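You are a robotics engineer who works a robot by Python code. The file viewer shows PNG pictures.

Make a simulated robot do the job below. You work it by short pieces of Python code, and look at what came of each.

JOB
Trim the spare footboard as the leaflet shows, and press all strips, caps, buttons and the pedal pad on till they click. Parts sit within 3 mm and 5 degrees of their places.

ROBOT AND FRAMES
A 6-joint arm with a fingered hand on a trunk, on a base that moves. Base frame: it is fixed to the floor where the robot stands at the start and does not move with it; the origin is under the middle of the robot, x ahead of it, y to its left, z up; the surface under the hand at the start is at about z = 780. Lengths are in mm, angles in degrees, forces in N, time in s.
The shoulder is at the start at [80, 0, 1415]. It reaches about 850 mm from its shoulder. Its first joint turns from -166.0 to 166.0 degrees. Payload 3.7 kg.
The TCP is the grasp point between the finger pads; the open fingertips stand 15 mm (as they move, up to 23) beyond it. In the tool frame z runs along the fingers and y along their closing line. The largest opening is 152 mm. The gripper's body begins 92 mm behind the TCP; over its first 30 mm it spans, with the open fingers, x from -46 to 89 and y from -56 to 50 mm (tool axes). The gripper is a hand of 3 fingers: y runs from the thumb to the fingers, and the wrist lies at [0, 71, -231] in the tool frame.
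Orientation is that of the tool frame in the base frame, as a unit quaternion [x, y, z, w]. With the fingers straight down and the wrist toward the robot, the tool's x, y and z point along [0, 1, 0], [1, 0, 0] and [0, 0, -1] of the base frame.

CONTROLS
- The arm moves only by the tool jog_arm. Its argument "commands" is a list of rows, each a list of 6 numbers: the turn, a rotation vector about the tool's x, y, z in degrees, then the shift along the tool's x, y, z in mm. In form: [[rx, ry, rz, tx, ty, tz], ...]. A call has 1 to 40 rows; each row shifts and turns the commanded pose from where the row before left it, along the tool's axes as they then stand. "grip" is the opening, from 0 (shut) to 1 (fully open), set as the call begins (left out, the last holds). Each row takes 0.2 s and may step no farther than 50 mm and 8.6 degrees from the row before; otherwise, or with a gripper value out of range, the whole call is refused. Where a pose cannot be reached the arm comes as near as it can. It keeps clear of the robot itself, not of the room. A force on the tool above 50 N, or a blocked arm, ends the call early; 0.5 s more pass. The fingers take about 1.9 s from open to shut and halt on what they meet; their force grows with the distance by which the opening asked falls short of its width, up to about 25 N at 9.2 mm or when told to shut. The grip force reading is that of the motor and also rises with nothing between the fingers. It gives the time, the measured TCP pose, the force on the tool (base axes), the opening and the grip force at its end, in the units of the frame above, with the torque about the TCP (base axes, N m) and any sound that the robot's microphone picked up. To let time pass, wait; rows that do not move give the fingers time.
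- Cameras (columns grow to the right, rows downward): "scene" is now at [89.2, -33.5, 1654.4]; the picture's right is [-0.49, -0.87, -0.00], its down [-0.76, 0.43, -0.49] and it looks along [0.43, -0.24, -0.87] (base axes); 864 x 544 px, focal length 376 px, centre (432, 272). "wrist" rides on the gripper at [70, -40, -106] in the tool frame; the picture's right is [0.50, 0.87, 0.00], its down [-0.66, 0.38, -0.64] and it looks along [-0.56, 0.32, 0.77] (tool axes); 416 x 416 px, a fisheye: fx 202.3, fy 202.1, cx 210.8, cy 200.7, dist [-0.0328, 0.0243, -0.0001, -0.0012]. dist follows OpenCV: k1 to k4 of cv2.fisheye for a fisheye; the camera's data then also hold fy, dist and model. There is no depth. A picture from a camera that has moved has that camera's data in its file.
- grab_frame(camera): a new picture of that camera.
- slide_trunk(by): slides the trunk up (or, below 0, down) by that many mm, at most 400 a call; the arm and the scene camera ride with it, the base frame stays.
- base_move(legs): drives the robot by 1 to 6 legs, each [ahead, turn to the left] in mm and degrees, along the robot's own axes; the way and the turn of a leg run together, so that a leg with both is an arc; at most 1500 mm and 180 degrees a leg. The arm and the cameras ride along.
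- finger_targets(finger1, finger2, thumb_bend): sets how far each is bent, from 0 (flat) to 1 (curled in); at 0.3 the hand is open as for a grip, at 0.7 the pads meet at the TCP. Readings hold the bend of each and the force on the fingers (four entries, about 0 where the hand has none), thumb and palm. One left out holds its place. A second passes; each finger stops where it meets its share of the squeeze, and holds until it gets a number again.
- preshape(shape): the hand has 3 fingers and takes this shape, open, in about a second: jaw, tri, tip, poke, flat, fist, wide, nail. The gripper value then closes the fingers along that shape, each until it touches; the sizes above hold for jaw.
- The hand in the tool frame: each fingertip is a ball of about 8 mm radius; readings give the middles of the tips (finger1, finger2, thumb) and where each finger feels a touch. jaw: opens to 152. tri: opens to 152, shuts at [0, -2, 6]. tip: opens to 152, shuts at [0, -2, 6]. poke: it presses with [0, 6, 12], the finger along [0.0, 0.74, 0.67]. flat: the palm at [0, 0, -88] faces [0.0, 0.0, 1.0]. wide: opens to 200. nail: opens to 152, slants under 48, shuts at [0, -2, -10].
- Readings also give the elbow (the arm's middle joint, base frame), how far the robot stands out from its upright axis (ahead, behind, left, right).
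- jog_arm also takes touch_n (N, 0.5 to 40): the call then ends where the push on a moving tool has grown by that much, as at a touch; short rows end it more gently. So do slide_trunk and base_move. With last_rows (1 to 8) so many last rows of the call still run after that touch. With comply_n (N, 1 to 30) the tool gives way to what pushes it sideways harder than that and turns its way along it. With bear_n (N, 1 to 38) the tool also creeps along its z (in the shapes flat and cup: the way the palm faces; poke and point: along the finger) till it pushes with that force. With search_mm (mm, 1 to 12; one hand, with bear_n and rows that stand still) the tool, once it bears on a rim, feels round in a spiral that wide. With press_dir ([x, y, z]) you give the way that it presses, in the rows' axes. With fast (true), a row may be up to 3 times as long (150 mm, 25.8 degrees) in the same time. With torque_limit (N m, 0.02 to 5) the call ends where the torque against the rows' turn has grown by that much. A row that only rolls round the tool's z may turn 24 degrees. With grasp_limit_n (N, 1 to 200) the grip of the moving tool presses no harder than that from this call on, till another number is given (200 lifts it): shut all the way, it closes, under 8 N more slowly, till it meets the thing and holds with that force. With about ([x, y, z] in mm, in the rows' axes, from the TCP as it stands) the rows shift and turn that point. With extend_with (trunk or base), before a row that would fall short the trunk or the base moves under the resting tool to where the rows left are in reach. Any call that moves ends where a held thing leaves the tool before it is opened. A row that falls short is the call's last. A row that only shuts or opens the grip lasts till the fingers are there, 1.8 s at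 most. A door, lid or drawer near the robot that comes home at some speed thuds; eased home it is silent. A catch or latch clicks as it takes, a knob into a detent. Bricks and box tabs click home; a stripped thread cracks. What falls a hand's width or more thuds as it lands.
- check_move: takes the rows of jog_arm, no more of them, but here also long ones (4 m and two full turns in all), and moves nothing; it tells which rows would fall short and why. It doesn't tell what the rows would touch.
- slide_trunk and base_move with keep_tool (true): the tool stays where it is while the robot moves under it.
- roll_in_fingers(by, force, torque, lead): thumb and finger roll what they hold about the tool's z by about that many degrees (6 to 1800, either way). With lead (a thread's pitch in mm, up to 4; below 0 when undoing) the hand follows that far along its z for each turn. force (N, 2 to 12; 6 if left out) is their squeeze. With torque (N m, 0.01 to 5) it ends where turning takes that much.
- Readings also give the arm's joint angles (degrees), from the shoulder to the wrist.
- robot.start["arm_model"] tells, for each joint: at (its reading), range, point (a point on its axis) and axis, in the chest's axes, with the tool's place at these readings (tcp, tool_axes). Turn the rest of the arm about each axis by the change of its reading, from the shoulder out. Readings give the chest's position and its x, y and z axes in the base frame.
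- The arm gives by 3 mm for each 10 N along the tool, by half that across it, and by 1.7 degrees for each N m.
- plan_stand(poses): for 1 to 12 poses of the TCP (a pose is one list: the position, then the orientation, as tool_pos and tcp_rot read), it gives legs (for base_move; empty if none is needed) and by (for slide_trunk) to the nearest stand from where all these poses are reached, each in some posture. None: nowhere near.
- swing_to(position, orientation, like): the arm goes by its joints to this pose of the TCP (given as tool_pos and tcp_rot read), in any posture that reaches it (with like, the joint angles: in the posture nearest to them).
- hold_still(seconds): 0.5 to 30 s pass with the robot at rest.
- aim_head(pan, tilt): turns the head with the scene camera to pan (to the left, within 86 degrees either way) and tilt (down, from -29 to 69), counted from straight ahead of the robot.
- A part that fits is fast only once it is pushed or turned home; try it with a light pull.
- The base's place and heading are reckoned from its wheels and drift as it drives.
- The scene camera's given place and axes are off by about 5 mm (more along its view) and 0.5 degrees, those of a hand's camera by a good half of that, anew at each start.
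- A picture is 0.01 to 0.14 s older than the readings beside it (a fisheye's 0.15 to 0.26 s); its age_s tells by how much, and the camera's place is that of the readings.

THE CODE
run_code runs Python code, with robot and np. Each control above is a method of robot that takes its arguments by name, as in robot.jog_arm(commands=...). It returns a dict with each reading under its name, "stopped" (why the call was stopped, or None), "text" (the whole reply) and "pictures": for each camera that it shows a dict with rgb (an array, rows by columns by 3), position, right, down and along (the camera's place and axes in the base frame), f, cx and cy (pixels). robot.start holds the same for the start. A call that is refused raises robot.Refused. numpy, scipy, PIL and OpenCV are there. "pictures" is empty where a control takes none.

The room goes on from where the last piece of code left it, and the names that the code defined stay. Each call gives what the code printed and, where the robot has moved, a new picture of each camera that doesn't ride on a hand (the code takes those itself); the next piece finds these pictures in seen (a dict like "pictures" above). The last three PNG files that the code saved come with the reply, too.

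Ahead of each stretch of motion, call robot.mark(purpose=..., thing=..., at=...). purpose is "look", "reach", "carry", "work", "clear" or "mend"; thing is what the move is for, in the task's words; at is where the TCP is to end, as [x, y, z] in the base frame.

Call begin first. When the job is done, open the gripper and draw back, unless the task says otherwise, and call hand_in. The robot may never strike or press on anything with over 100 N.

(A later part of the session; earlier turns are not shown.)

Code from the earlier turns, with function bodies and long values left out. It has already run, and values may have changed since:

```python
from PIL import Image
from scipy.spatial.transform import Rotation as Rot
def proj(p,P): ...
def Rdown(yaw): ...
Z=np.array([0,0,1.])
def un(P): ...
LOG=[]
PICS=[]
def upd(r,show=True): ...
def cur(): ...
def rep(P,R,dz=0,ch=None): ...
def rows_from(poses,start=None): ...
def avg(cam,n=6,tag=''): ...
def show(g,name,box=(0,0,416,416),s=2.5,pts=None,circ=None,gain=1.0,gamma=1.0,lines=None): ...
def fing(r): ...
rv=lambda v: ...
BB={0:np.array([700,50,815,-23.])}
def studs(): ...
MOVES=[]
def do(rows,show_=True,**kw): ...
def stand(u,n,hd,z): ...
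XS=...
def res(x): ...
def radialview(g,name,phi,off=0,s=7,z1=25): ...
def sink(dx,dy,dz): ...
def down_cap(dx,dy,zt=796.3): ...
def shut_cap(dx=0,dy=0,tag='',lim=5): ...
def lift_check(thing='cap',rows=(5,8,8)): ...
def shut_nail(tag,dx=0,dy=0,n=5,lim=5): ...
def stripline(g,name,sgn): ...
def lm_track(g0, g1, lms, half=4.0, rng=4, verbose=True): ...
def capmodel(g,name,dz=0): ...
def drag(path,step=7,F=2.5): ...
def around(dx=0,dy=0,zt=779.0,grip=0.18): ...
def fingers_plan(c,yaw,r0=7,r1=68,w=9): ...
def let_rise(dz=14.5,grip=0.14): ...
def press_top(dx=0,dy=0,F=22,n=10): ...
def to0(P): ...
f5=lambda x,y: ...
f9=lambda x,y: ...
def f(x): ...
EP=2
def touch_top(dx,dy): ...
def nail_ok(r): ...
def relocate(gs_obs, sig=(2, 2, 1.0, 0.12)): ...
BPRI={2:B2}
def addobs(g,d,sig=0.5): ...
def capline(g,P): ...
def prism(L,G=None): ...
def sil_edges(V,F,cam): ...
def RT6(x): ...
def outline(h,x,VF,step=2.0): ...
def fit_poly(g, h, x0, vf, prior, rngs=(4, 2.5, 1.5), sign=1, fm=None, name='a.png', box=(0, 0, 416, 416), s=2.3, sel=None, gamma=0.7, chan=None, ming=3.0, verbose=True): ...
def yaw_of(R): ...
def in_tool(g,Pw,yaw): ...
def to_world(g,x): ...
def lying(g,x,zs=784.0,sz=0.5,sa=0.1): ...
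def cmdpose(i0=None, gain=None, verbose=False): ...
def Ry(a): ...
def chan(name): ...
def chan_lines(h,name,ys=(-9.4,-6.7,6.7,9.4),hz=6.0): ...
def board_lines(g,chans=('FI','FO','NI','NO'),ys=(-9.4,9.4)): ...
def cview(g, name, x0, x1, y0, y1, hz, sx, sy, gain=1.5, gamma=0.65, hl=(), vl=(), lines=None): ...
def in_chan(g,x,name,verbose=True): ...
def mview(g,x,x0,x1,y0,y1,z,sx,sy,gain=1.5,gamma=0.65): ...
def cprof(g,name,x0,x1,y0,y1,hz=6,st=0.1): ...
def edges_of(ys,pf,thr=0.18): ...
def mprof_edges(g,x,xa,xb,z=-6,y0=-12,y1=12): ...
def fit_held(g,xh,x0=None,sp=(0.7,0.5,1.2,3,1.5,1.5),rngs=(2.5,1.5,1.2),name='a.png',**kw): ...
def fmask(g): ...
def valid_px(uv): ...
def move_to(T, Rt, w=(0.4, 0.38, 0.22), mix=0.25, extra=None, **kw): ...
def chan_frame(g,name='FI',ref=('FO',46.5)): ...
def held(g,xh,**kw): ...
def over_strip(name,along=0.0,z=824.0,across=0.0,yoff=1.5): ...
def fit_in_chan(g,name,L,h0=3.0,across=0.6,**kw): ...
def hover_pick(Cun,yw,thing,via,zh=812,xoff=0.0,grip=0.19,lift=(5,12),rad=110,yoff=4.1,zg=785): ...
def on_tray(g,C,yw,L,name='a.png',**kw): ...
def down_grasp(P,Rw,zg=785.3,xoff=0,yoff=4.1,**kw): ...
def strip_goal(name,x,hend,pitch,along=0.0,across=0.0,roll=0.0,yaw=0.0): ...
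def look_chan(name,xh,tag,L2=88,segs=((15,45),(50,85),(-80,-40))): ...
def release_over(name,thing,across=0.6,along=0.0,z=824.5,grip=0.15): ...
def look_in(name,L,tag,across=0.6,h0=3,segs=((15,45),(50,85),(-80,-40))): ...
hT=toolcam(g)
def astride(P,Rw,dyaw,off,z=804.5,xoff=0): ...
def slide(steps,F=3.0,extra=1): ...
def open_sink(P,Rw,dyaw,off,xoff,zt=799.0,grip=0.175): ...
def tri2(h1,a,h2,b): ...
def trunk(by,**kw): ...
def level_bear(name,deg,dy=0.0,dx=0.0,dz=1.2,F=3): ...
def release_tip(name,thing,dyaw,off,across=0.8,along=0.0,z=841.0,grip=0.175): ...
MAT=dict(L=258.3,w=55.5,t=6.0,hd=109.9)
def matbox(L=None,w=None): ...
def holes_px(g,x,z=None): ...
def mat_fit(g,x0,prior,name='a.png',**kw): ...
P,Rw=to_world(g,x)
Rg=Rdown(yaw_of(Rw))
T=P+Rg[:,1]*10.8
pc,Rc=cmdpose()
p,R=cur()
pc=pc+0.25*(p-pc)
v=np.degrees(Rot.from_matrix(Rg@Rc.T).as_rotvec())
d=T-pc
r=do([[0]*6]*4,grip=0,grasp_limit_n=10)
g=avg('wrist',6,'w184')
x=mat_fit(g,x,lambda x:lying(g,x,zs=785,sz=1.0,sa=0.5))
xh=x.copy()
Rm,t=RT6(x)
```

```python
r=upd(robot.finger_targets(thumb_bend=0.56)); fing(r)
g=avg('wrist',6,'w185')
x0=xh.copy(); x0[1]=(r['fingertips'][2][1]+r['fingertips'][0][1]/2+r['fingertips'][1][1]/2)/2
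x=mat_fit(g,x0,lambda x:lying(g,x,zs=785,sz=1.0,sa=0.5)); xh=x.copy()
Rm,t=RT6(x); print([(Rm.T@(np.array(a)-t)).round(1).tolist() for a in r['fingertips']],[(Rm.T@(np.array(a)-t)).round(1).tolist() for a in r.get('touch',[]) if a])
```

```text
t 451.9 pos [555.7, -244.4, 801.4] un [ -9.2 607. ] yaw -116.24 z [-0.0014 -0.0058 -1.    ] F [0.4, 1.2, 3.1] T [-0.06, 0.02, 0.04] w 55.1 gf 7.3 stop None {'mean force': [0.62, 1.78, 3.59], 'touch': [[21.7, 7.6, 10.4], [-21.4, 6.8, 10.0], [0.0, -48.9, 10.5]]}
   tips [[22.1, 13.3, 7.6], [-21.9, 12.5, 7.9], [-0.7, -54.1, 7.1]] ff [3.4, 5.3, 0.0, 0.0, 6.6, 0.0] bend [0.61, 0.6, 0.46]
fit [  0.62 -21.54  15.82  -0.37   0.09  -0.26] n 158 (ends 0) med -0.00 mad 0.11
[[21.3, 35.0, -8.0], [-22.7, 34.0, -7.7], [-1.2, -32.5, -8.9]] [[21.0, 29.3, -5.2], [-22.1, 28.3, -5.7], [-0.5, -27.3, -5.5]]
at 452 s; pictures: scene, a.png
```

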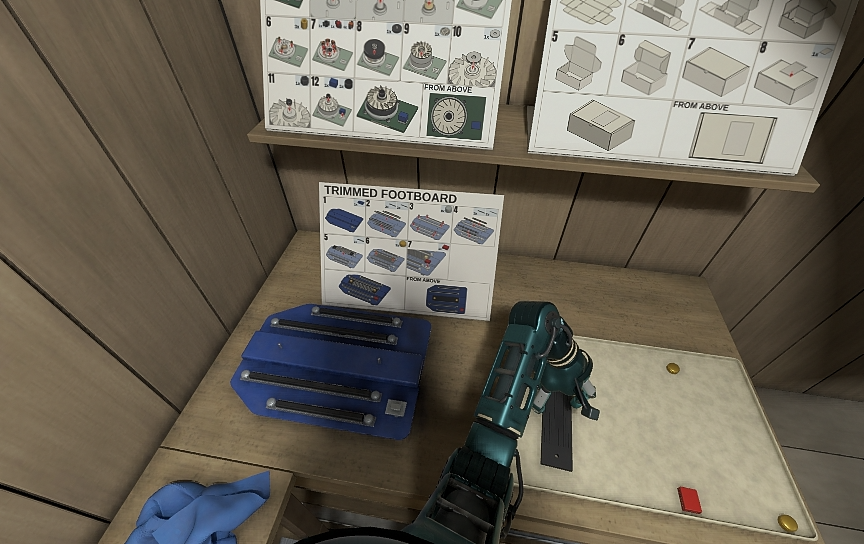

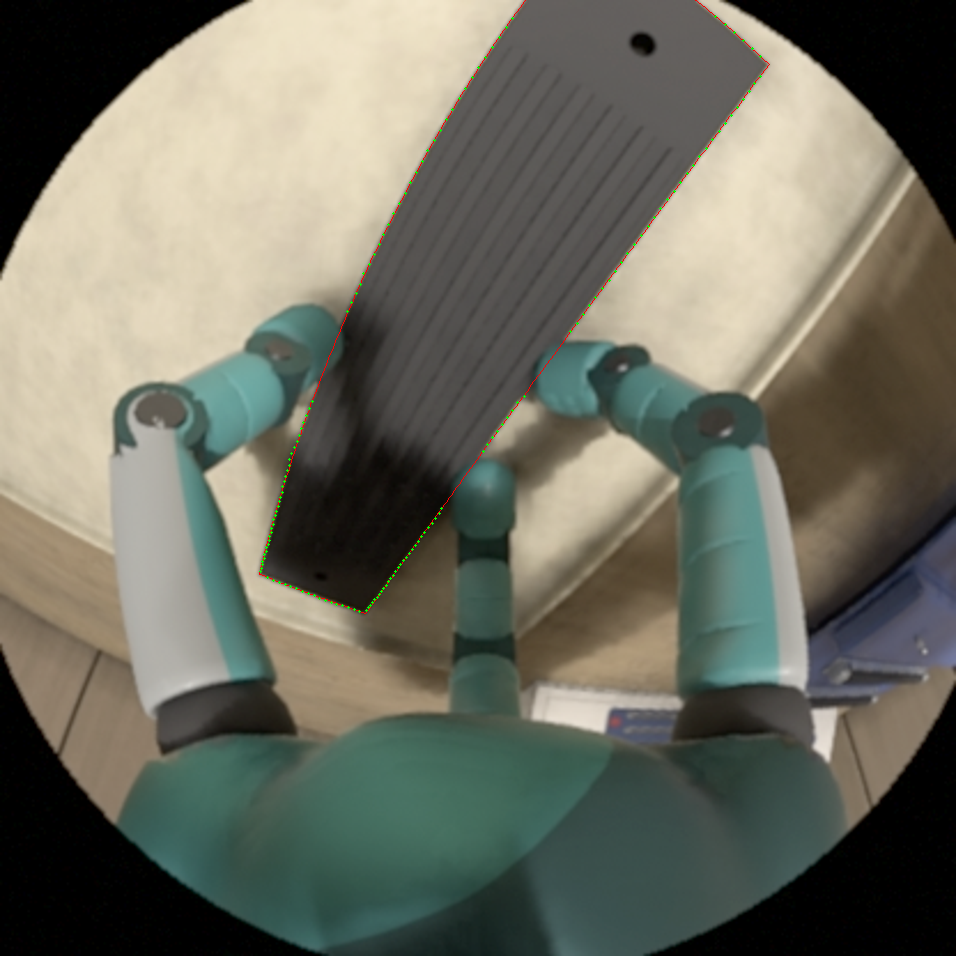

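```python
def mat_frame():
    ST=studs(); C=(ST['CL']+ST['CR'])/2; C[2]=ZT; return C,Rdown(BB[EP][3])
ZT=822.0
def mat_goal(x,hend,pitch,along=0.0,across=0.0,roll=0.0,yaw=0.0):
    C,Rc_=mat_frame(); Rs=Rc_@rv(np.array([0,0,yaw]))@Ry(-pitch)@rv(np.array([roll,0,0.])); E=C+Rc_[:,0]*(MAT['hd']+along)+Rc_[:,1]*across+Z*hend; Ps=E-Rs[:,0]*MAT['hd']
    Rm,t=RT6(x); Rt=Rs@Rm.T; return Ps-Rt@t,Rt
T,Rt=mat_goal(xh,0,0); print(un(T),T[2],rep(T,Rt))
robot.mark(purpose='carry',thing='mat',at=[float(v) for v in T.round(0)])
r=do([[0,0,0,0,0,-4],[0,0,0,0,0,-6],[0,0,0,0,0,-8],[0,0,0,0,0,-8]]); fing(r)
g=avg('wrist',8,'w186')
x=mat_fit(g,xh,lambda x:(x[:6]-xh[:6])/[1,1,2,3,3,3],rngs=(5,3,1.5))
Rm,t=RT6(x); print([(Rm.T@(np.array(a)-t)).round(1).tolist() for a in r['fingertips']],[(Rm.T@(np.array(a)-t)).round(1).tolist() for a in r.get('touch',[]) if a])
```

```text
[452.03758465 584.14504774] 837.6790605315191 [1, 26, 93, -24, -86, -146] e0.0 elb [295, 321] z973
t 453.1 pos [554.6, -244.7, 814.5] un [ -9.9 606.1] yaw -116.24 z [-0.0029 -0.0034 -1.    ] F [0.3, 1.1, 1.2] T [0.02, -0.01, 0.0] w 42.7 gf 0.0 stop stopped in row 4: the held thing left the tool; the commanded pose is now the measured one {"joints allow a turn about the tool's z of": [30.0, -60.0], 'stopped in row 4': 'the held thing left the tool; the commanded pose is now the measured one'}
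   tips [[20.8, 12.2, 6.6], [-19.9, 10.5, 6.5], [-1.0, -42.5, 6.1]] ff [0.1, 0.1, 0.0, 0.0, 0.0, 0.1] bend [0.62, 0.62, 0.52]
fit [  0.38 -20.36  17.91   1.    -1.25  -0.39] n 75 (ends 0) med 0.06 mad 0.19
[[20.0, 32.5, -12.3], [-20.7, 30.5, -11.5], [-1.5, -22.4, -11.4]] []
at 453 s; pictures: scene, a.png
```

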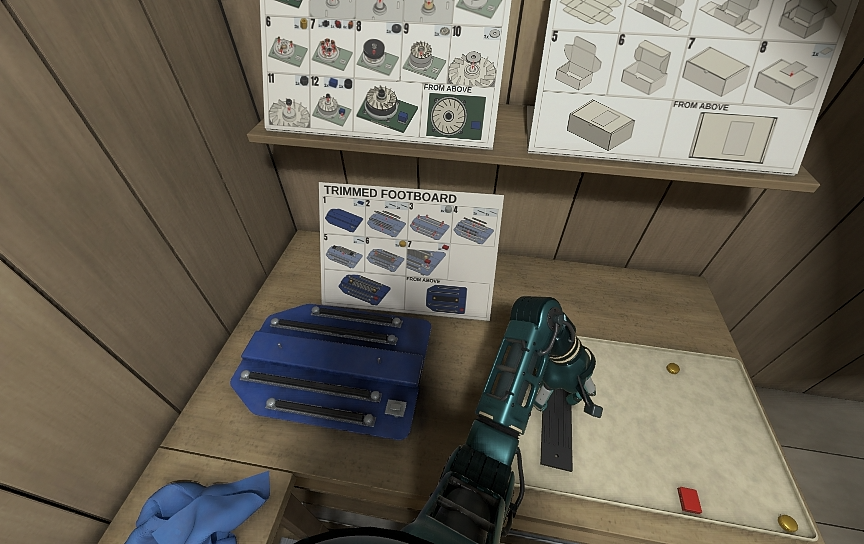

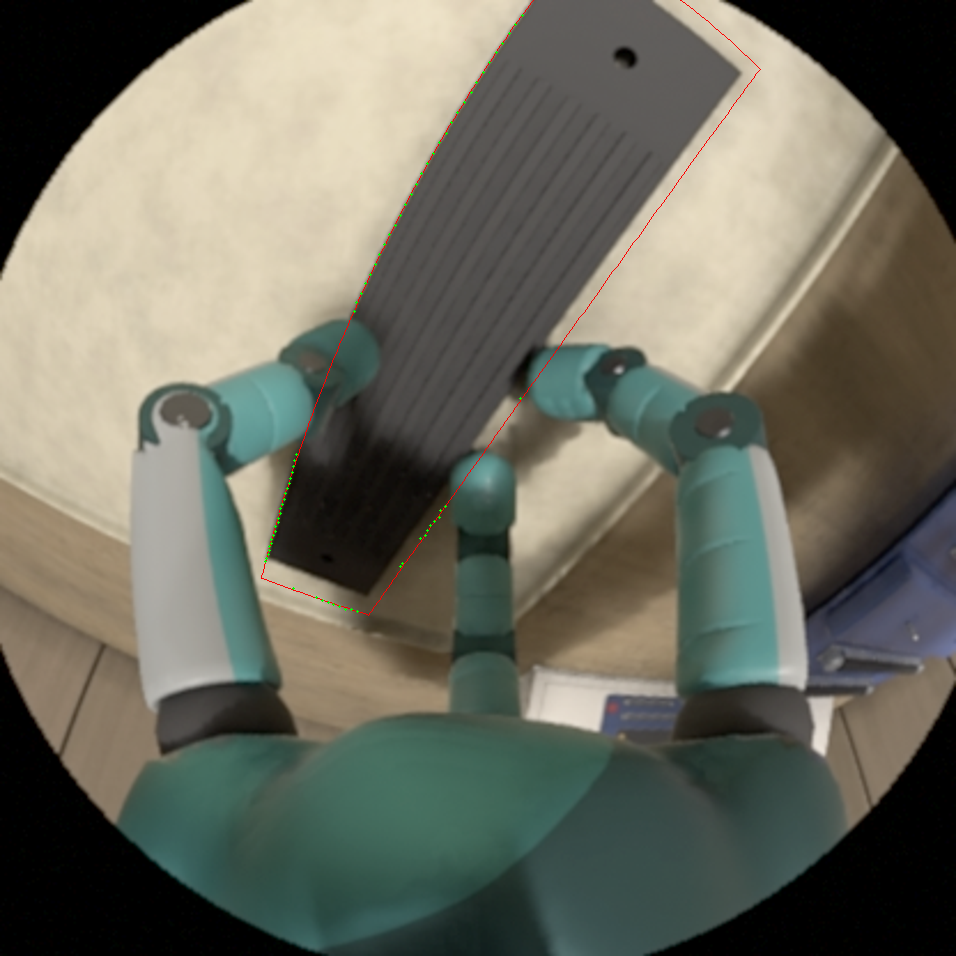

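```python
byt={x_['tag']:x_ for x_ in PICS}
x=mat_fit(g,in_tool(g,to_world(byt['w185'],xh)[0],yaw_of(to_world(byt['w185'],xh)[1])),lambda x:lying(g,x,zs=785,sz=0.7),name=None)
PM,RM=to_world(g,x); print('mat',un(PM).round(1),PM[2].round(1),yaw_of(RM))
def inhand(idle,pitch=7.3,r=38.6,along=0):
    a=np.radians({1:29.3,2:150.7}[idle]); e=np.array([np.cos(a),np.sin(a),0]); mid=-e*r/2+[0,0,9.3]
    ang=29.8 if idle==1 else -29.8; sg=1 if idle==1 else -1
    Rm=Rot.from_euler('xyz',[0,-pitch*sg,ang],degrees=True).as_matrix(); return np.r_[mid+Rm[:,0]*along,0,-pitch*sg,ang]
ims=[]
for idle in (1,2):
    xx=inhand(idle); gg=byt['w183']; Rm,t=RT6(xx)
    L=outline(hT,xx,matbox())+[proj(hT,t+np.array([[s_*109.9+3*np.cos(a),3*np.sin(a),-6] for a in np.linspace(0,6.3,20)])@Rm.T) for s_ in (1,-1)]
    ims.append(show(gg,None,s=1.55,gamma=0.7,lines=L))
I=Image.new('RGB',(1290,645)); I.paste(ims[0],(0,0)); I.paste(ims[1],(645,0)); I.save('a.png')
def tool_for_mat(Pw,Rw_,xx):
    Rm,t=RT6(xx); Rt=Rw_@Rm.T; return Pw-Rt@t,Rt
Cm_,Rc_=mat_frame()
for nm,ch in (('now',None),('60,0,1266',stand(60,125,0,1266)),('60,0,1200',stand(60,125,0,1200)),('30,10,1240',stand(30,125,10,1240)),('60,-20,1240',stand(60,125,-20,1240))):
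    for idle in (1,2):
        xx=inhand(idle); T1,R1_=tool_for_mat(PM,RM,xx); T2,R2_=tool_for_mat(Cm_,Rc_,xx)
        print(nm,idle,'pick yaw %.0f'%yaw_of(R1_),rep(T1,R1_,ch=ch),'|',rep(T1+Z*50,R1_,ch=ch)); print('      place yaw %.0f'%yaw_of(R2_),rep(T2,R2_,ch=ch),'|',rep(T2+Z*40,R2_,ch=ch))
```

```text
fit [ -1.22 -21.05  28.28  -0.24  -0.09  -0.32] n 156 (ends 0) med -0.00 mad 0.21
mat [-30.9 605.7] 786.1 -115.9996717965276
now 1 pick yaw -86 [60, 24, 87, -28, -87, -144] e0.0 elb [121, 345] z968 | [60, 27, 94, -28, -95, -148] e0.0 elb [116, 358] z977
      place yaw 7 [4, 28, 88, -13, -80, -172] e23.9 elb [293, 335] z979 | [4, 30, 93, -12, -87, -172] e29.2 elb [300, 346] z988
now 2 pick yaw -146 [59, 32, 73, -38, -106, -84] e0.0 elb [112, 384] z996 | [59, 34, 80, -40, -113, -90] e0.0 elb [110, 393] z1003
      place yaw -52 [1, 32, 81, -31, -92, -117] e0.0 elb [314, 347] z995 | [1, 35, 86, -32, -98, -120] e0.0 elb [321, 356] z1004
60,0,1266 1 pick yaw -86 [4, 17, 99, -34, -98, -133] e0.0 elb [50, 335] z949 | [4, 20, 105, -35, -106, -139] e0.0 elb [49, 353] z957
      place yaw 7 [-47, 39, 68, -15, -74, -166] e0.0 elb [237, 367] z1022 | [-47, 41, 74, -15, -81, -168] e0.0 elb [243, 372] z1030
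60,0,1266 2 pick yaw -146 [5, 23, 86, -39, -115, -76] e13.8 elb [47, 370] z966 | [5, 23, 95, -42, -115, -83] e40.6 elb [46, 366] z964
      place yaw -52 [-50, 47, 53, -35, -87, -100] e0.0 elb [271, 376] z1058 | [-50, 48, 59, -35, -93, -104] e0.0 elb [274, 379] z1063
60,0,1200 1 pick yaw -86 [4, 21, 107, -36, -109, -141] e0.0 elb [48, 360] z895 | [4, 26, 112, -38, -115, -147] e4.3 elb [47, 382] z908
      place yaw 7 [-47, 42, 76, -15, -85, -169] e0.0 elb [247, 377] z971 | [-47, 45, 80, -15, -91, -170] e0.0 elb [256, 385] z985
60,0,1200 2 pick yaw -146 [5, 23, 98, -43, -115, -85] e48.6 elb [46, 365] z898 | [4, 23, 106, -47, -115, -92] e72.0 elb [48, 368] z899
      place yaw -52 [-50, 49, 63, -35, -97, -107] e0.0 elb [277, 381] z1003 | [-50, 52, 66, -35, -102, -111] e0.0 elb [283, 387] z1015
30,10,1240 1 pick yaw -86 [12, 18, 102, -35, -103, -135] e0.0 elb [39, 343] z927 | [12, 22, 108, -37, -111, -141] e0.0 elb [38, 364] z937
      place yaw 7 [-38, 43, 67, -16, -76, -165] e0.0 elb [235, 372] z1012 | [-38, 45, 72, -15, -83, -167] e0.0 elb [241, 378] z1022
30,10,1240 2 pick yaw -146 [13, 22, 91, -40, -115, -78] e32.9 elb [36, 364] z938 | [13, 22, 100, -43, -115, -85] e58.2 elb [36, 361] z936
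      place yaw -52 [-41, 51, 50, -35, -88, -100] e0.0 elb [268, 380] z1052 | [-41, 52, 56, -35, -94, -104] e0.0 elb [271, 383] z1058
60,-20,1240 1 pick yaw -86 [-20, 19, 101, -36, -104, -133] e0.0 elb [33, 342] z928 | [-20, 23, 107, -38, -112, -139] e0.0 elb [33, 363] z939
      place yaw 7 [-69, 45, 63, -16, -74, -164] e0.0 elb [232, 373] z1021 | [-69, 47, 68, -16, -81, -166] e0.0 elb [238, 378] z1030
60,-20,1240 2 pick yaw -146 [-18, 23, 91, -40, -115, -77] e34.9 elb [29, 362] z939 | [-19, 22, 100, -43, -115, -84] e60.3 elb [30, 359] z937
      place yaw -52 [-72, 54, 44, -35, -86, -98] e0.0 elb [267, 381] z1067 | [-72, 55, 51, -35, -92, -102] e0.0 elb [269, 383] z1071
at 453 s; pictures: a.png
```

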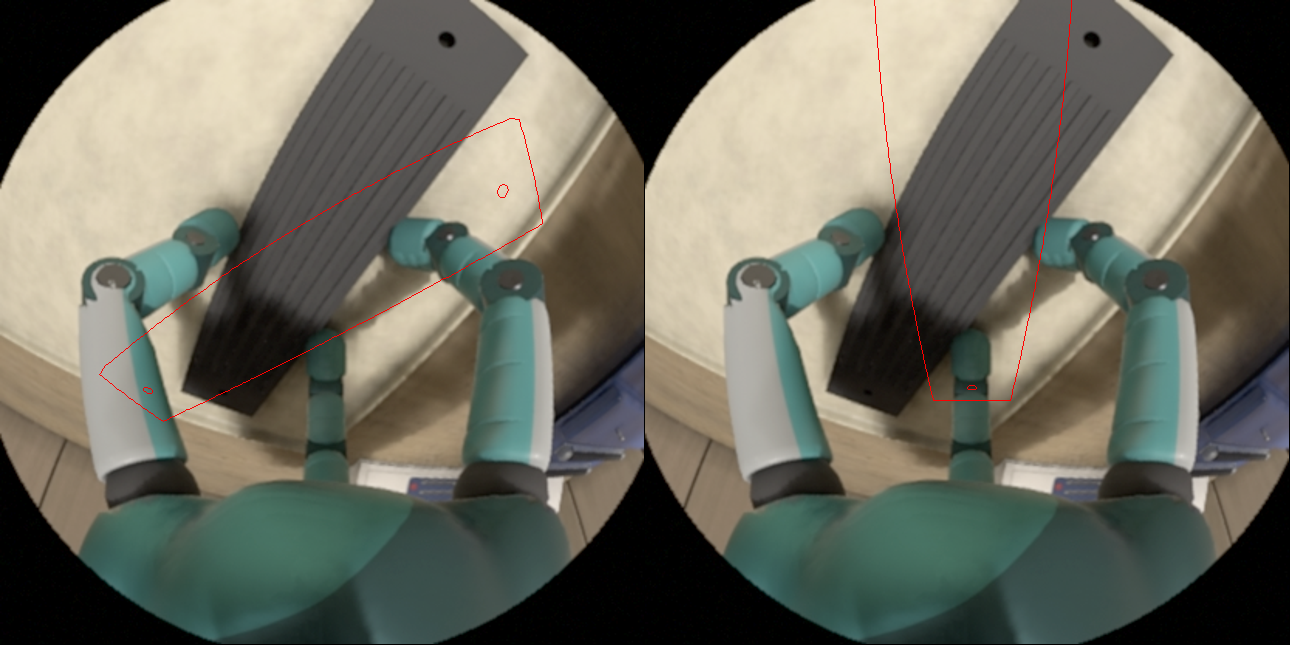

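```python
import inspect
gs=avg('scene',4,'s14'); gw=avg('wrist',4,'w187')
show(gs,'a.png',s=1.8,gamma=0.8)
show(gw,'b.png',s=2.2,gamma=0.7)
print(BB,BPRI,XS)
```

```text
{0: array([691.82922834,  64.00752003, 813.3981405 , -22.98264431]), 1: array([687.43576916,  71.49008284, 813.64150062, -22.38366372]), 2: array([688.71945438,  70.53367157, 813.8896915 , -22.20968787])} {2: array([686.66223547,  69.52458154, 813.64150062, -22.21401019])} [ 0.60595059 -0.7666734  -3.97160015 -0.41727744  0.22786766  0.00688182]
at 453 s; pictures: a.png, b.png
```

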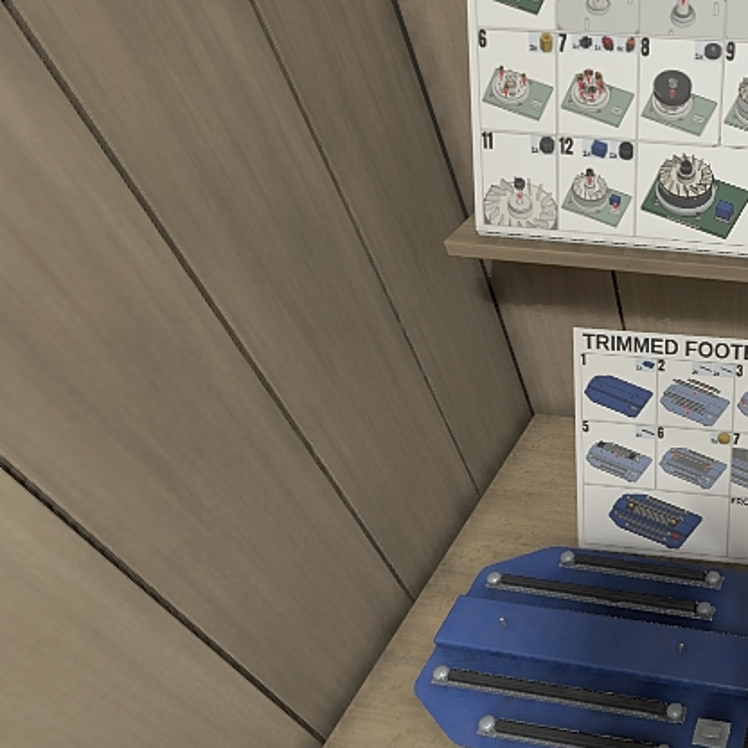

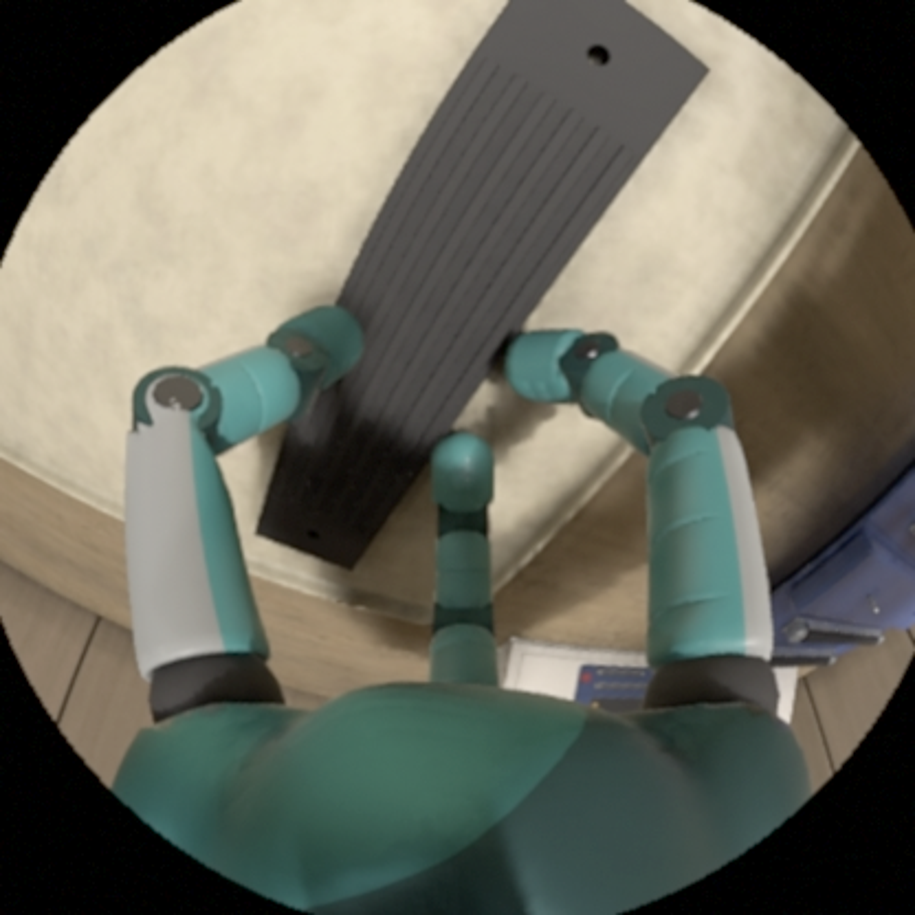

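```python
show(gs,'a.png',box=(0,0,864,544),s=1.8,gamma=0.8)
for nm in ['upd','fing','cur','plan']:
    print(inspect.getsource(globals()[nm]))
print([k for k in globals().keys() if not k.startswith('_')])
```

```text
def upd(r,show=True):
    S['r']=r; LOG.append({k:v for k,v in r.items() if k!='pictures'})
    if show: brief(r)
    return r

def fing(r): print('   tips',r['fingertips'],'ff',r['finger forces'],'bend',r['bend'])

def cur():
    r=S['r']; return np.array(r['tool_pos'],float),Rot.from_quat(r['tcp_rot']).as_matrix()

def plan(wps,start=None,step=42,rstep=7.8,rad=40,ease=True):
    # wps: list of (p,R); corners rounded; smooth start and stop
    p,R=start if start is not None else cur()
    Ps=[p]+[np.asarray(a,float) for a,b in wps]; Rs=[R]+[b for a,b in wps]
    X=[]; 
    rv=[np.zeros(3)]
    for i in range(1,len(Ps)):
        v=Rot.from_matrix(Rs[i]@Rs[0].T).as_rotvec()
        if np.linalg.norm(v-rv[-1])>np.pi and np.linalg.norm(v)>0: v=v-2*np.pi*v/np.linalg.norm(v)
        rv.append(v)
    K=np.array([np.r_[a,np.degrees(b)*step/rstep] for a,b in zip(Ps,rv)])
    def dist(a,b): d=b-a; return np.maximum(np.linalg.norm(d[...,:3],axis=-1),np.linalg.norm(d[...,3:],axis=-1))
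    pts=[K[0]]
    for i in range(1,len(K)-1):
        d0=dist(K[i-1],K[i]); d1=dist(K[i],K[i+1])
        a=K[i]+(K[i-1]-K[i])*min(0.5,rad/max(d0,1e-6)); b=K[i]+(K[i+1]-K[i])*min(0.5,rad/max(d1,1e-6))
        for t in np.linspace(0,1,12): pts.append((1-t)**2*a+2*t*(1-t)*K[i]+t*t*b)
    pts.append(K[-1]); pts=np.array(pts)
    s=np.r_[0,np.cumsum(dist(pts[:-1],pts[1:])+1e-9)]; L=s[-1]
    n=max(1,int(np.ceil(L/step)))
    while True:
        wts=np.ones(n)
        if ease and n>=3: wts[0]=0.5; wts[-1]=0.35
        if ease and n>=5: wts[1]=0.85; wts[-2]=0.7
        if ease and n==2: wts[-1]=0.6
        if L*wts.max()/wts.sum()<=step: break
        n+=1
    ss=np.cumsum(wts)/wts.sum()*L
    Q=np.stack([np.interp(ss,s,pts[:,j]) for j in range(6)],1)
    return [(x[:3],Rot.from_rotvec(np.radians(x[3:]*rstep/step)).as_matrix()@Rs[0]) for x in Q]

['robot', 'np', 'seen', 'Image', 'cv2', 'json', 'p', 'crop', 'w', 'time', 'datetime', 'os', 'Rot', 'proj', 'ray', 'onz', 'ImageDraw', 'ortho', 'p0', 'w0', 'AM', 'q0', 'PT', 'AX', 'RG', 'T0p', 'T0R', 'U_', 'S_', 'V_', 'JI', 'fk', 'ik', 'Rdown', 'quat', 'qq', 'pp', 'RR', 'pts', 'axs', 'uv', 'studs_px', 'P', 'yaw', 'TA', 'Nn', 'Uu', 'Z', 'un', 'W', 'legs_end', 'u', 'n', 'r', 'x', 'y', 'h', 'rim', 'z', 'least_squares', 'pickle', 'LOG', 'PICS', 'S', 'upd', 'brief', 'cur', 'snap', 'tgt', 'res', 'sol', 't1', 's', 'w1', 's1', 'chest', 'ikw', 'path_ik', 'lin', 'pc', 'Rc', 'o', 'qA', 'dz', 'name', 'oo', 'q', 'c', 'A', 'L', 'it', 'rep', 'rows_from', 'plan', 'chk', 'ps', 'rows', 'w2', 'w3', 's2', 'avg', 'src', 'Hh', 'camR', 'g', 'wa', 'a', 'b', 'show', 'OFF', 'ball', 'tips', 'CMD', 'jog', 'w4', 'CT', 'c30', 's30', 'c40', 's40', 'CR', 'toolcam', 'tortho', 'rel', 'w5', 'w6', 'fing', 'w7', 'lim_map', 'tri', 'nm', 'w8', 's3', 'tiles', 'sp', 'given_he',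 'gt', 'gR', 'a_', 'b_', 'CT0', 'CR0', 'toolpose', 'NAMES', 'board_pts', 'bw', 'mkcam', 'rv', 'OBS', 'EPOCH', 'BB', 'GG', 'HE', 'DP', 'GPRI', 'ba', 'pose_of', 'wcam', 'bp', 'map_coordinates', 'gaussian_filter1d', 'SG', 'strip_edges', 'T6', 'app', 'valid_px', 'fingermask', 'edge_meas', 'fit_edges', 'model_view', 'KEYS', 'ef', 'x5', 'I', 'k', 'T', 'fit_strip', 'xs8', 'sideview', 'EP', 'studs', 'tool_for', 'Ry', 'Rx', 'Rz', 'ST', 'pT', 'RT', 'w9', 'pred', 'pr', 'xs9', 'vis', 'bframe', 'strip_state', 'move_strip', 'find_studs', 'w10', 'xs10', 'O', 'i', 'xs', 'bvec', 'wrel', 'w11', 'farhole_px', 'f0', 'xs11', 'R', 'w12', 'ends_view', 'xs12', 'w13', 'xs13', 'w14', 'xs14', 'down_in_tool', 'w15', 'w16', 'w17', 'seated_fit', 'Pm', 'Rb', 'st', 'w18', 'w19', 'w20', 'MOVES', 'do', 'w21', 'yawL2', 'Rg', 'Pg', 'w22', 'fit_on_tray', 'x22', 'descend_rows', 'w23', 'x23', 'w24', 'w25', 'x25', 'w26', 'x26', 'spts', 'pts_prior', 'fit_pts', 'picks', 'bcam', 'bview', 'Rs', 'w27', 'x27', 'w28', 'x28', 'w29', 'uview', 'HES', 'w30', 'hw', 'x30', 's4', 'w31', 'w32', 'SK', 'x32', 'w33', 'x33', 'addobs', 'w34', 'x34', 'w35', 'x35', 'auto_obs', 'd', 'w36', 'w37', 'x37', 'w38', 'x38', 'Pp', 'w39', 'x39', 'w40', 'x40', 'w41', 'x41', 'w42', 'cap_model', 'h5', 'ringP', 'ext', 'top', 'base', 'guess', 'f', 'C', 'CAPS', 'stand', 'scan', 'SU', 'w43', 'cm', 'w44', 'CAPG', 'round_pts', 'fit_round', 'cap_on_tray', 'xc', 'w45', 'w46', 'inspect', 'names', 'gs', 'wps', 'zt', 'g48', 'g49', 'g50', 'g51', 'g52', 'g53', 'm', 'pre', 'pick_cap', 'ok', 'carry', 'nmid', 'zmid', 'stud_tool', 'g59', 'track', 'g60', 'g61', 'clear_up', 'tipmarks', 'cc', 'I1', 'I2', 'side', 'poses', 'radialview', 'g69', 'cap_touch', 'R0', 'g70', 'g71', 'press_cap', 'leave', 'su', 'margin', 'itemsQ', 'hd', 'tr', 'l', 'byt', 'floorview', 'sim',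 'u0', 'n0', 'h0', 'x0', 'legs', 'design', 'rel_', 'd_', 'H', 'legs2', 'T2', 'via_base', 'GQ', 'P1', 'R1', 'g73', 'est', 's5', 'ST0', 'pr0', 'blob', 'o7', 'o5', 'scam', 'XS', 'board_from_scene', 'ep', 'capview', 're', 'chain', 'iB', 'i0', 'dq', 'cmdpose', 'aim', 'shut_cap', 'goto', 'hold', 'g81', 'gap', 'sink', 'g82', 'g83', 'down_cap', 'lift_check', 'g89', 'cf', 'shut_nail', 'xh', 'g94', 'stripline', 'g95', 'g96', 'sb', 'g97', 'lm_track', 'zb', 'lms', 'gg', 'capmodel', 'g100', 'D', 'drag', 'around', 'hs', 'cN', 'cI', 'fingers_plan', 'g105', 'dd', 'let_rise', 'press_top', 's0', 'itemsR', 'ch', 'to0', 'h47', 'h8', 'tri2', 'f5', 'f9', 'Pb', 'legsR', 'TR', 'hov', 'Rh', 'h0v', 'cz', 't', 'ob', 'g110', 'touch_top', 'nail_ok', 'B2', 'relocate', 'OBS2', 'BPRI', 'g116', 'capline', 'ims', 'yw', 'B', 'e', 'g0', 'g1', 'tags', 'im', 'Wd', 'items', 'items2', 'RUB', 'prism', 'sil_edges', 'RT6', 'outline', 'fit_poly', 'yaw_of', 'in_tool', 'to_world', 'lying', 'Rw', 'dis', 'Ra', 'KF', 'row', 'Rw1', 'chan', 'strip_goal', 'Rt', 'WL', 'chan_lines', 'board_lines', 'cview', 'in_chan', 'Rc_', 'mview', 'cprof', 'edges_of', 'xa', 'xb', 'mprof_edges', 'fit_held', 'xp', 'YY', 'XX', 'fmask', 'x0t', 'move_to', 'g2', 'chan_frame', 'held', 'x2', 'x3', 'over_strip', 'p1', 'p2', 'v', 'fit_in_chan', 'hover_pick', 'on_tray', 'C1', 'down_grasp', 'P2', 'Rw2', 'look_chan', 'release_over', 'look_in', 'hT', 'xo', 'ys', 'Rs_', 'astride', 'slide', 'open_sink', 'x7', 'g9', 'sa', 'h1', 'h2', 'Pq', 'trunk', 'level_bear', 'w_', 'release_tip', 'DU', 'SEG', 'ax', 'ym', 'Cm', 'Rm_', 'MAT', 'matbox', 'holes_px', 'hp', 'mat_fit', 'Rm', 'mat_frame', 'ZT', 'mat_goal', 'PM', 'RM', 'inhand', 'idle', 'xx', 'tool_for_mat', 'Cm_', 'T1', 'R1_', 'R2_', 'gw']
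at 453 s; pictures: a.png
```

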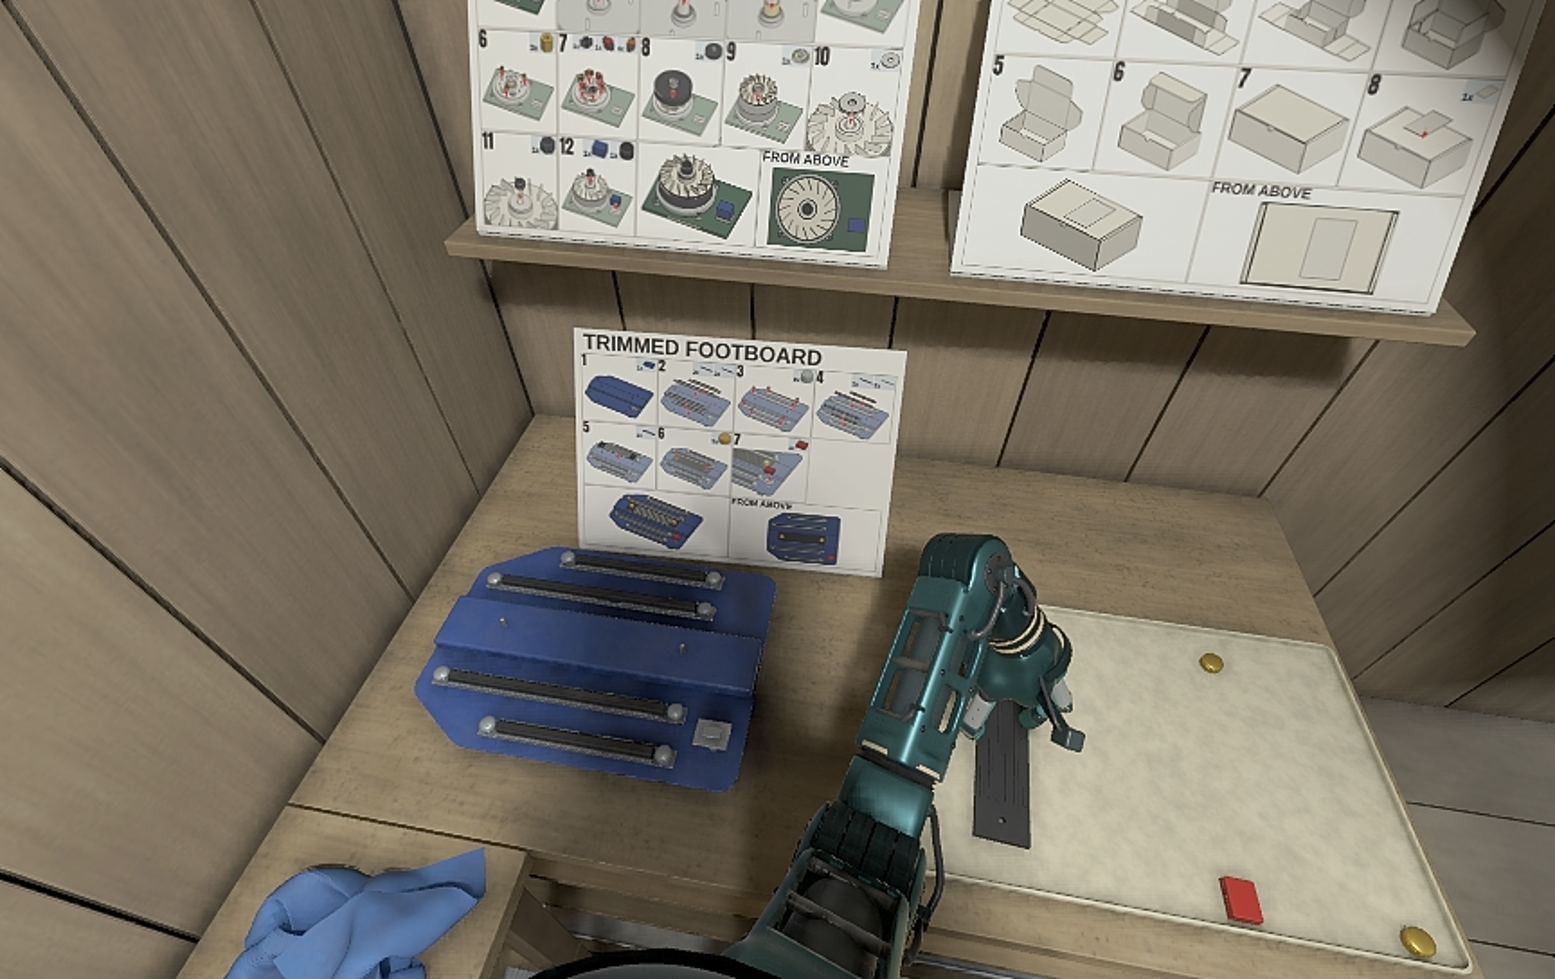

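```python
for l in LOG:
    if l['time']>425:
        print(l['time'],l['shape'],'P',un(np.array(l['tool_pos'])).round(1),l['tool_pos'][2],'F',l['wrist_force'],'w',l['gripper_width'],'gf',l['grip_force'],'tips',l['fingertips'],'touch',l.get('touch'),'ff',l['finger forces'],l['stopped'])
print([ (m['after']['time'],m['kw']) for m in MOVES[-14:]])
```

```text
428.3 tip P [470.6 528.9] 840.2 F [-0.4, 0.3, -0.1] w 15.3 gf 7.1 tips [[9.7, 5.3, 3.9], [-8.5, 5.1, 6.1], [-0.6, -19.5, 5.7]] touch [[10.4, -1.0, 4.6], [-8.1, 0.0, 6.7], [-0.1, -13.1, 5.5]] ff [2.4, 5.7, 0.0, 0.0, 8.2, 0.0] None
429.6 tip P [474.5 530.6] 829.4 F [0.3, 0.1, -0.4] w 15.4 gf 6.4 tips [[9.7, 5.3, 3.9], [-8.3, 3.9, 5.5], [-0.6, -19.5, 5.7]] touch [[10.8, -0.4, 5.5], [-7.9, -1.4, 6.0], [-0.2, -13.0, 5.8]] ff [2.2, 6.3, 0.1, 0.1, 8.5, 0.0] None
431.1 tip P [472.8 531.3] 828.5 F [0.7, 0.0, 2.6] w 15.8 gf 7.4 tips [[9.7, 5.3, 3.9], [-8.1, 4.6, 4.8], [-0.6, -19.5, 5.7]] touch [[10.1, -0.9, 4.7], [-8.2, -1.1, 7.7], [-0.8, -13.5, 5.9]] ff [2.3, 8.8, 0.0, 0.0, 8.4, 0.0] None
432.9 tip P [471.6 534. ] 841.1 F [0.3, 0.8, -0.3] w 24.9 gf 0.0 tips [[16.4, 10.2, 6.0], [-18.0, 9.6, 6.3], [0.4, -21.3, 5.9]] touch None ff [0.0, 0.0, 0.0, 0.0, 0.1, 0.1] None
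435.1 tip P [471.8 535.1] 835.7 F [-4.6, 3.4, 24.3] w 0.0 gf 11.8 tips [[5.6, 3.9, 6.3], [-6.2, 3.5, 5.7], [0.2, -6.8, 7.6]] touch [None, [-2.8, -0.3, 10.4], None] ff [0.1, 33.2, 0.0, 0.0, 0.0, 0.0] None
436.3 tip P [437.1 542. ] 884.1 F [0.5, 0.0, 0.2] w 59.3 gf 0.0 tips [[33.1, 18.4, 5.9], [-32.7, 19.2, 6.2], [0.5, -38.5, 6.0]] touch None ff [0.0, 0.0, 0.0, 0.0, 0.1, 0.1] None
437.2 nail P [437.2 542. ] 884.0 F [-0.2, -1.2, -1.0] w 145.3 gf 0.0 tips [[72.5, 41.2, 6.3], [-71.9, 42.2, 7.2], [-0.1, -82.9, 6.3]] touch None ff [0.0, 0.0, 0.1, 0.0, 0.0, 0.1] None
440.6 nail P [ -5.7 606.1] 824.7 F [0.4, 0.9, -0.8] w 83.0 gf 0.1 tips [[42.8, 24.9, 5.6], [-42.4, 24.6, 5.4], [0.0, -50.4, 6.2]] touch None ff [0.0, 0.0, 0.0, 0.1, 0.0, 0.1] None
441.6 nail P [ -4.8 607.7] 799.9 F [-0.1, -0.4, 0.3] w 83.0 gf 0.1 tips [[42.8, 24.9, 5.6], [-42.4, 24.6, 5.4], [0.0, -50.4, 6.2]] touch None ff [0.0, 0.0, 0.0, 0.0, 0.1, 0.1] None
442.4 nail P [ -6.  607.7] 800.6 F [0.3, 0.5, 2.7] w 83.2 gf 0.2 tips [[42.8, 24.9, 5.6], [-42.4, 24.6, 5.4], [0.0, -50.4, 6.2]] touch [[44.6, 24.4, 15.5], [-45.8, 21.7, 14.6], None] ff [1.0, 1.0, 0.0, 0.0, 0.0, 0.1] None
444.1 nail P [ -7.  607.4] 799.4 F [0.8, -0.7, 5.0] w 68.2 gf 0.0 tips [[33.1, 18.0, -0.2], [-28.9, 16.6, -7.8], [0.6, -48.1, 6.1]] touch [[32.5, 13.5, 8.2], None, [-0.1, -40.9, 7.7]] ff [5.3, 0.1, 0.0, 0.0, 0.8, 0.0] None
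445.0 nail P [ -4.8 604.8] 812.4 F [-0.4, -0.5, -0.9] w 95.7 gf 0.1 tips [[49.0, 28.5, 7.0], [-47.7, 28.0, 5.8], [0.1, -55.5, 5.5]] touch None ff [0.1, 0.0, 0.0, 0.1, 0.0, 0.1] None
445.9 tip P [ -4.7 605. ] 812.3 F [-0.8, 0.0, -0.2] w 146.2 gf 0.0 tips [[72.6, 41.4, 7.1], [-71.7, 42.0, 6.6], [0.3, -84.4, 6.7]] touch None ff [0.1, 0.0, 0.1, 0.0, 0.1, 0.2] None
447.6 tip P [ -8.1 607.3] 800.5 F [0.2, 0.7, 0.3] w 79.2 gf 0.1 tips [[36.7, 21.7, 5.8], [-38.9, 22.4, 4.6], [-0.4, -51.6, 5.9]] touch [[36.9, 13.4, 6.9], [-37.1, 14.9, 7.9], None] ff [0.5, 0.8, 0.0, 0.1, 0.0, 0.0] None
449.6 tip P [ -8.2 607.1] 801.0 F [1.4, 1.1, 1.8] w 69.3 gf 0.2 tips [[31.7, 17.9, 7.2], [-31.5, 19.1, 7.9], [-0.2, -50.4, 5.8]] touch [[30.9, 12.3, 8.8], [-32.7, 11.9, 8.8], [0.4, -43.3, 9.1]] ff [1.8, 1.5, 0.0, 0.0, 1.7, 0.1] None
450.9 tip P [ -8.4 607.4] 801.0 F [0.6, 3.2, 2.5] w 63.1 gf 0.1 tips [[23.0, 13.4, 6.7], [-22.6, 14.1, 6.9], [-0.5, -55.0, 6.6]] touch [[22.7, 7.7, 8.5], [-23.7, 9.1, 9.4], [-0.2, -48.9, 8.3]] ff [2.3, 3.1, 0.1, 0.0, 2.2, 0.1] None
451.9 fingers P [ -9.2 607. ] 801.4 F [0.4, 1.2, 3.1] w 55.1 gf 7.3 tips [[22.1, 13.3, 7.6], [-21.9, 12.5, 7.9], [-0.7, -54.1, 7.1]] touch [[21.7, 7.6, 10.4], [-21.4, 6.8, 10.0], [0.0, -48.9, 10.5]] ff [3.4, 5.3, 0.0, 0.0, 6.6, 0.0] None
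453.1 fingers P [ -9.9 606.1] 814.5 F [0.3, 1.1, 1.2] w 42.7 gf 0.0 tips [[20.8, 12.2, 6.6], [-19.9, 10.5, 6.5], [-1.0, -42.5, 6.1]] touch None ff [0.1, 0.1, 0.0, 0.0, 0.0, 0.1] stopped in row 4: the held thing left the tool; the commanded pose is now the measured one
[(429.6, {}), (431.1, {'bear_n': 2.5}), (432.9, {'grip': 0.165}), (435.1, {'bear_n': 24, 'grip': 0, 'grasp_limit_n': 12}), (436.3, {'grip': 0.4}), (440.6, {'grip': 0.55}), (441.6, {}), (442.4, {'bear_n': 3}), (444.1, {'grip': 0, 'grasp_limit_n': 7.5, 'bear_n': 3}), (445.0, {'grip': 0.62}), (447.6, {'grip': 0.54}), (449.6, {'grip': 0, 'grasp_limit_n': 7.5}), (450.9, {'grip': 0, 'grasp_limit_n': 10}), (453.1, {})]
at 453 s; pictures: none, as the robot has not moved
```

```python
xx=inhand(1); Cm_,Rcm=mat_frame()
Pm_=PM.copy(); print('PM',un(PM),PM[2],yaw_of(RM),'ZT',ZT,'Cm',un(Cm_))
Tp,Rp=tool_for_mat(PM,RM,xx); Tq,Rq=tool_for_mat(Cm_,Rcm,xx)
print(un(Tp),Tp[2],yaw_of(Rp),Rp[:,2].round(3),'|',un(Tq),Tq[2],yaw_of(Rq),Rq[:,2].round(3))
for st in [(60,125,0),(76,125,-10),(94,125,-25),(135,125,-45),(40,125,0),(20,125,0),(0,125,0),(50,125,-15)]:
    for z in (1266,1200,1140):
        ch=stand(*st,z)
        print(st,z,'pick',rep(Tp,Rp,ch=ch),'| up',rep(Tp+Z*70,Rp,ch=ch)[:40],'| place',rep(Tq,Rq,ch=ch),'| up',rep(Tq+Z*35,Rq,ch=ch)[:45])
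```

```text
PM [-30.94132605 605.74411524] 786.1409719010692 -115.9996717965276 ZT 822.0 Cm [451.59227466 605.79544973]
[-30.12822841 587.79410376] 797.8078463912748 -86.39865066799297 [-0.114  0.055 -0.992] | [433.63427543 606.17085135] 833.676871884236 7.389629389155285 [-0.048 -0.118 -0.992]
(60, 125, 0) 1266 pick [4, 17, 99, -34, -98, -133] e0.0 elb [50, 335] z949 | up [4, 22, 107, -36, -109, -141] e0.0 elb [ | place [-47, 39, 68, -15, -74, -166] e0.0 elb [237, 367] z1022 | up [-47, 40, 73, -15, -80, -168] e0.0 elb [242, 
(60, 125, 0) 1200 pick [4, 21, 107, -36, -109, -141] e0.0 elb [48, 360] z895 | up [4, 27, 113, -39, -115, -149] e15.2 elb  | place [-47, 42, 76, -15, -85, -169] e0.0 elb [247, 377] z971 | up [-47, 45, 79, -15, -90, -170] e0.0 elb [255, 
(60, 125, 0) 1140 pick [4, 26, 113, -39, -115, -148] e9.8 elb [48, 385] z849 | up [1, 31, 117, -46, -115, -156] e45.2 elb  | place [-47, 47, 81, -15, -94, -171] e0.0 elb [261, 389] z933 | up [-47, 51, 82, -15, -98, -172] e1.5 elb [269, 
(76, 125, -10) 1266 pick [-5, 17, 98, -34, -98, -134] e0.0 elb [52, 335] z950 | up [-5, 22, 107, -36, -109, -142] e0.0 elb  | place [-57, 39, 69, -15, -74, -166] e0.0 elb [238, 366] z1021 | up [-57, 40, 74, -15, -80, -168] e0.0 elb [243, 
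(76, 125, -10) 1200 pick [-5, 22, 107, -36, -108, -141] e0.0 elb [50, 359] z895 | up [-6, 27, 113, -39, -115, -149] e14.2 elb | place [-57, 42, 77, -14, -85, -169] e0.0 elb [248, 376] z970 | up [-57, 45, 80, -14, -90, -171] e0.0 elb [256, 
(76, 125, -10) 1140 pick [-6, 27, 112, -38, -115, -148] e8.8 elb [49, 385] z850 | up [-8, 31, 117, -46, -115, -156] e44.3 elb | place [-57, 47, 81, -14, -94, -171] e0.0 elb [262, 389] z932 | up [-57, 50, 82, -15, -98, -172] e2.4 elb [271, 
(94, 125, -25) 1266 pick [-21, 18, 97, -34, -97, -133] e0.0 elb [51, 334] z952 | up [-21, 23, 106, -36, -109, -141] e0.0 elb | place [-71, 40, 67, -15, -73, -166] e0.0 elb [239, 365] z1026 | up [-71, 41, 72, -14, -79, -168] e0.0 elb [243, 
(94, 125, -25) 1200 pick [-21, 23, 105, -36, -108, -141] e0.0 elb [49, 358] z898 | up [-21, 28, 112, -39, -115, -149] e12.5 el | place [-71, 43, 75, -14, -84, -169] e0.0 elb [248, 374] z974 | up [-71, 46, 78, -14, -89, -171] e0.0 elb [256, 
(94, 125, -25) 1140 pick [-21, 28, 111, -38, -115, -148] e7.0 elb [48, 384] z853 | up [-23, 32, 115, -45, -115, -155] e42.5 el | place [-71, 48, 79, -14, -93, -172] e0.0 elb [261, 386] z936 | up [-71, 51, 80, -15, -97, -172] e2.6 elb [270, 
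(135, 125, -45) 1266 pick [-38, 21, 92, -33, -95, -134] e0.0 elb [62, 333] z959 | up [-38, 25, 101, -34, -106, -142] e0.0 elb | place [-89, 39, 68, -13, -73, -169] e0.0 elb [248, 356] z1023 | up [-89, 41, 73, -13, -79, -171] e0.0 elb [252, 
(135, 125, -45) 1200 pick [-38, 25, 101, -34, -105, -141] e0.0 elb [59, 355] z905 | up [-38, 31, 107, -37, -115, -149] e1.9 elb | place [-89, 43, 76, -13, -84, -172] e0.0 elb [257, 366] z972 | up [-89, 45, 78, -13, -89, -172] e3.4 elb [265, 
(135, 125, -45) 1140 pick [-38, 31, 106, -36, -114, -148] e0.0 elb [56, 382] z864 | up [-40, 35, 110, -42, -115, -155] e32.4 el | place [-89, 48, 80, -13, -93, -172] e6.4 elb [271, 379] z935 | up [-89, 51, 81, -14, -97, -172] e10.4 elb [279,
(40, 125, 0) 1266 pick [1, 17, 99, -35, -99, -131] e0.0 elb [37, 334] z949 | up [1, 22, 108, -37, -111, -140] e0.0 elb [ | place [-49, 42, 62, -16, -71, -164] e0.0 elb [231, 371] z1036 | up [-49, 43, 67, -16, -77, -165] e0.0 elb [235, 
(40, 125, 0) 1200 pick [1, 21, 107, -37, -110, -139] e0.0 elb [37, 359] z894 | up [0, 26, 114, -41, -115, -147] e20.2 elb  | place [-49, 45, 71, -16, -82, -167] e0.0 elb [240, 379] z983 | up [-49, 47, 74, -15, -88, -168] e0.0 elb [246, 
(40, 125, 0) 1140 pick [1, 26, 113, -40, -115, -146] e14.8 elb [38, 381] z847 | up [-2, 30, 118, -48, -115, -154] e49.5 elb | place [-49, 50, 75, -15, -91, -169] e0.0 elb [252, 390] z945 | up [-49, 53, 77, -16, -96, -171] e0.0 elb [260, 
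(20, 125, 0) 1266 pick [-2, 17, 99, -36, -101, -129] e0.0 elb [24, 334] z949 | up [-2, 22, 108, -38, -112, -138] e0.0 elb  | place [-50, 46, 55, -18, -68, -161] e0.0 elb [226, 375] z1052 | up [-50, 47, 61, -17, -75, -163] e0.0 elb [228, 
(20, 125, 0) 1200 pick [-2, 21, 107, -38, -111, -137] e0.0 elb [25, 359] z894 | up [-3, 25, 114, -43, -115, -145] e24.9 elb | place [-50, 48, 65, -17, -80, -165] e0.0 elb [232, 381] z997 | up [-50, 50, 68, -16, -85, -166] e0.0 elb [238, 
(20, 125, 0) 1140 pick [-2, 25, 113, -42, -115, -144] e19.7 elb [27, 378] z845 | up [-5, 29, 118, -50, -115, -153] e53.7 elb | place [-50, 52, 70, -16, -88, -167] e0.0 elb [243, 390] z958 | up [-50, 55, 71, -16, -93, -169] e0.0 elb [250, 
(0, 125, 0) 1266 pick [-5, 17, 99, -37, -103, -127] e0.0 elb [11, 335] z949 | up [-5, 22, 107, -39, -113, -136] e0.0 elb  | place [-51, 50, 46, -19, -64, -158] e0.0 elb [221, 380] z1072 | up [-51, 50, 53, -18, -71, -161] e0.0 elb [222, 
(0, 125, 0) 1200 pick [-5, 22, 107, -39, -113, -135] e0.0 elb [13, 360] z895 | up [-6, 25, 114, -44, -115, -143] e29.6 elb | place [-51, 51, 58, -17, -76, -162] e0.0 elb [225, 383] z1014 | up [-51, 53, 61, -17, -82, -164] e0.0 elb [230, 
(0, 125, 0) 1140 pick [-6, 25, 113, -43, -115, -142] e24.4 elb [17, 375] z844 | up [-9, 29, 118, -52, -115, -151] e57.7 elb | place [-51, 55, 63, -17, -85, -165] e0.0 elb [234, 390] z974 | up [-51, 58, 65, -17, -90, -166] e0.0 elb [241, 
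(50, 125, -15) 1266 pick [-15, 17, 98, -35, -100, -130] e0.0 elb [31, 334] z950 | up [-15, 22, 107, -38, -111, -138] e0.0 elb | place [-64, 44, 58, -17, -69, -162] e0.0 elb [229, 372] z1045 | up [-64, 45, 64, -16, -76, -164] e0.0 elb [232, 
(50, 125, -15) 1200 pick [-15, 22, 107, -37, -111, -138] e0.0 elb [31, 359] z895 | up [-16, 26, 113, -42, -115, -146] e21.7 el | place [-64, 47, 67, -16, -81, -166] e0.0 elb [236, 379] z992 | up [-64, 49, 70, -16, -86, -167] e0.0 elb [242, 
(50, 125, -15) 1140 pick [-16, 26, 113, -41, -115, -145] e16.4 elb [33, 379] z847 | up [-19, 30, 117, -49, -115, -153] e50.8 el | place [-64, 51, 72, -16, -89, -168] e0.0 elb [247, 388] z953 | up [-64, 54, 73, -16, -94, -170] e0.0 elb [255,
at 453 s; pictures: none, as the robot has not moved
```

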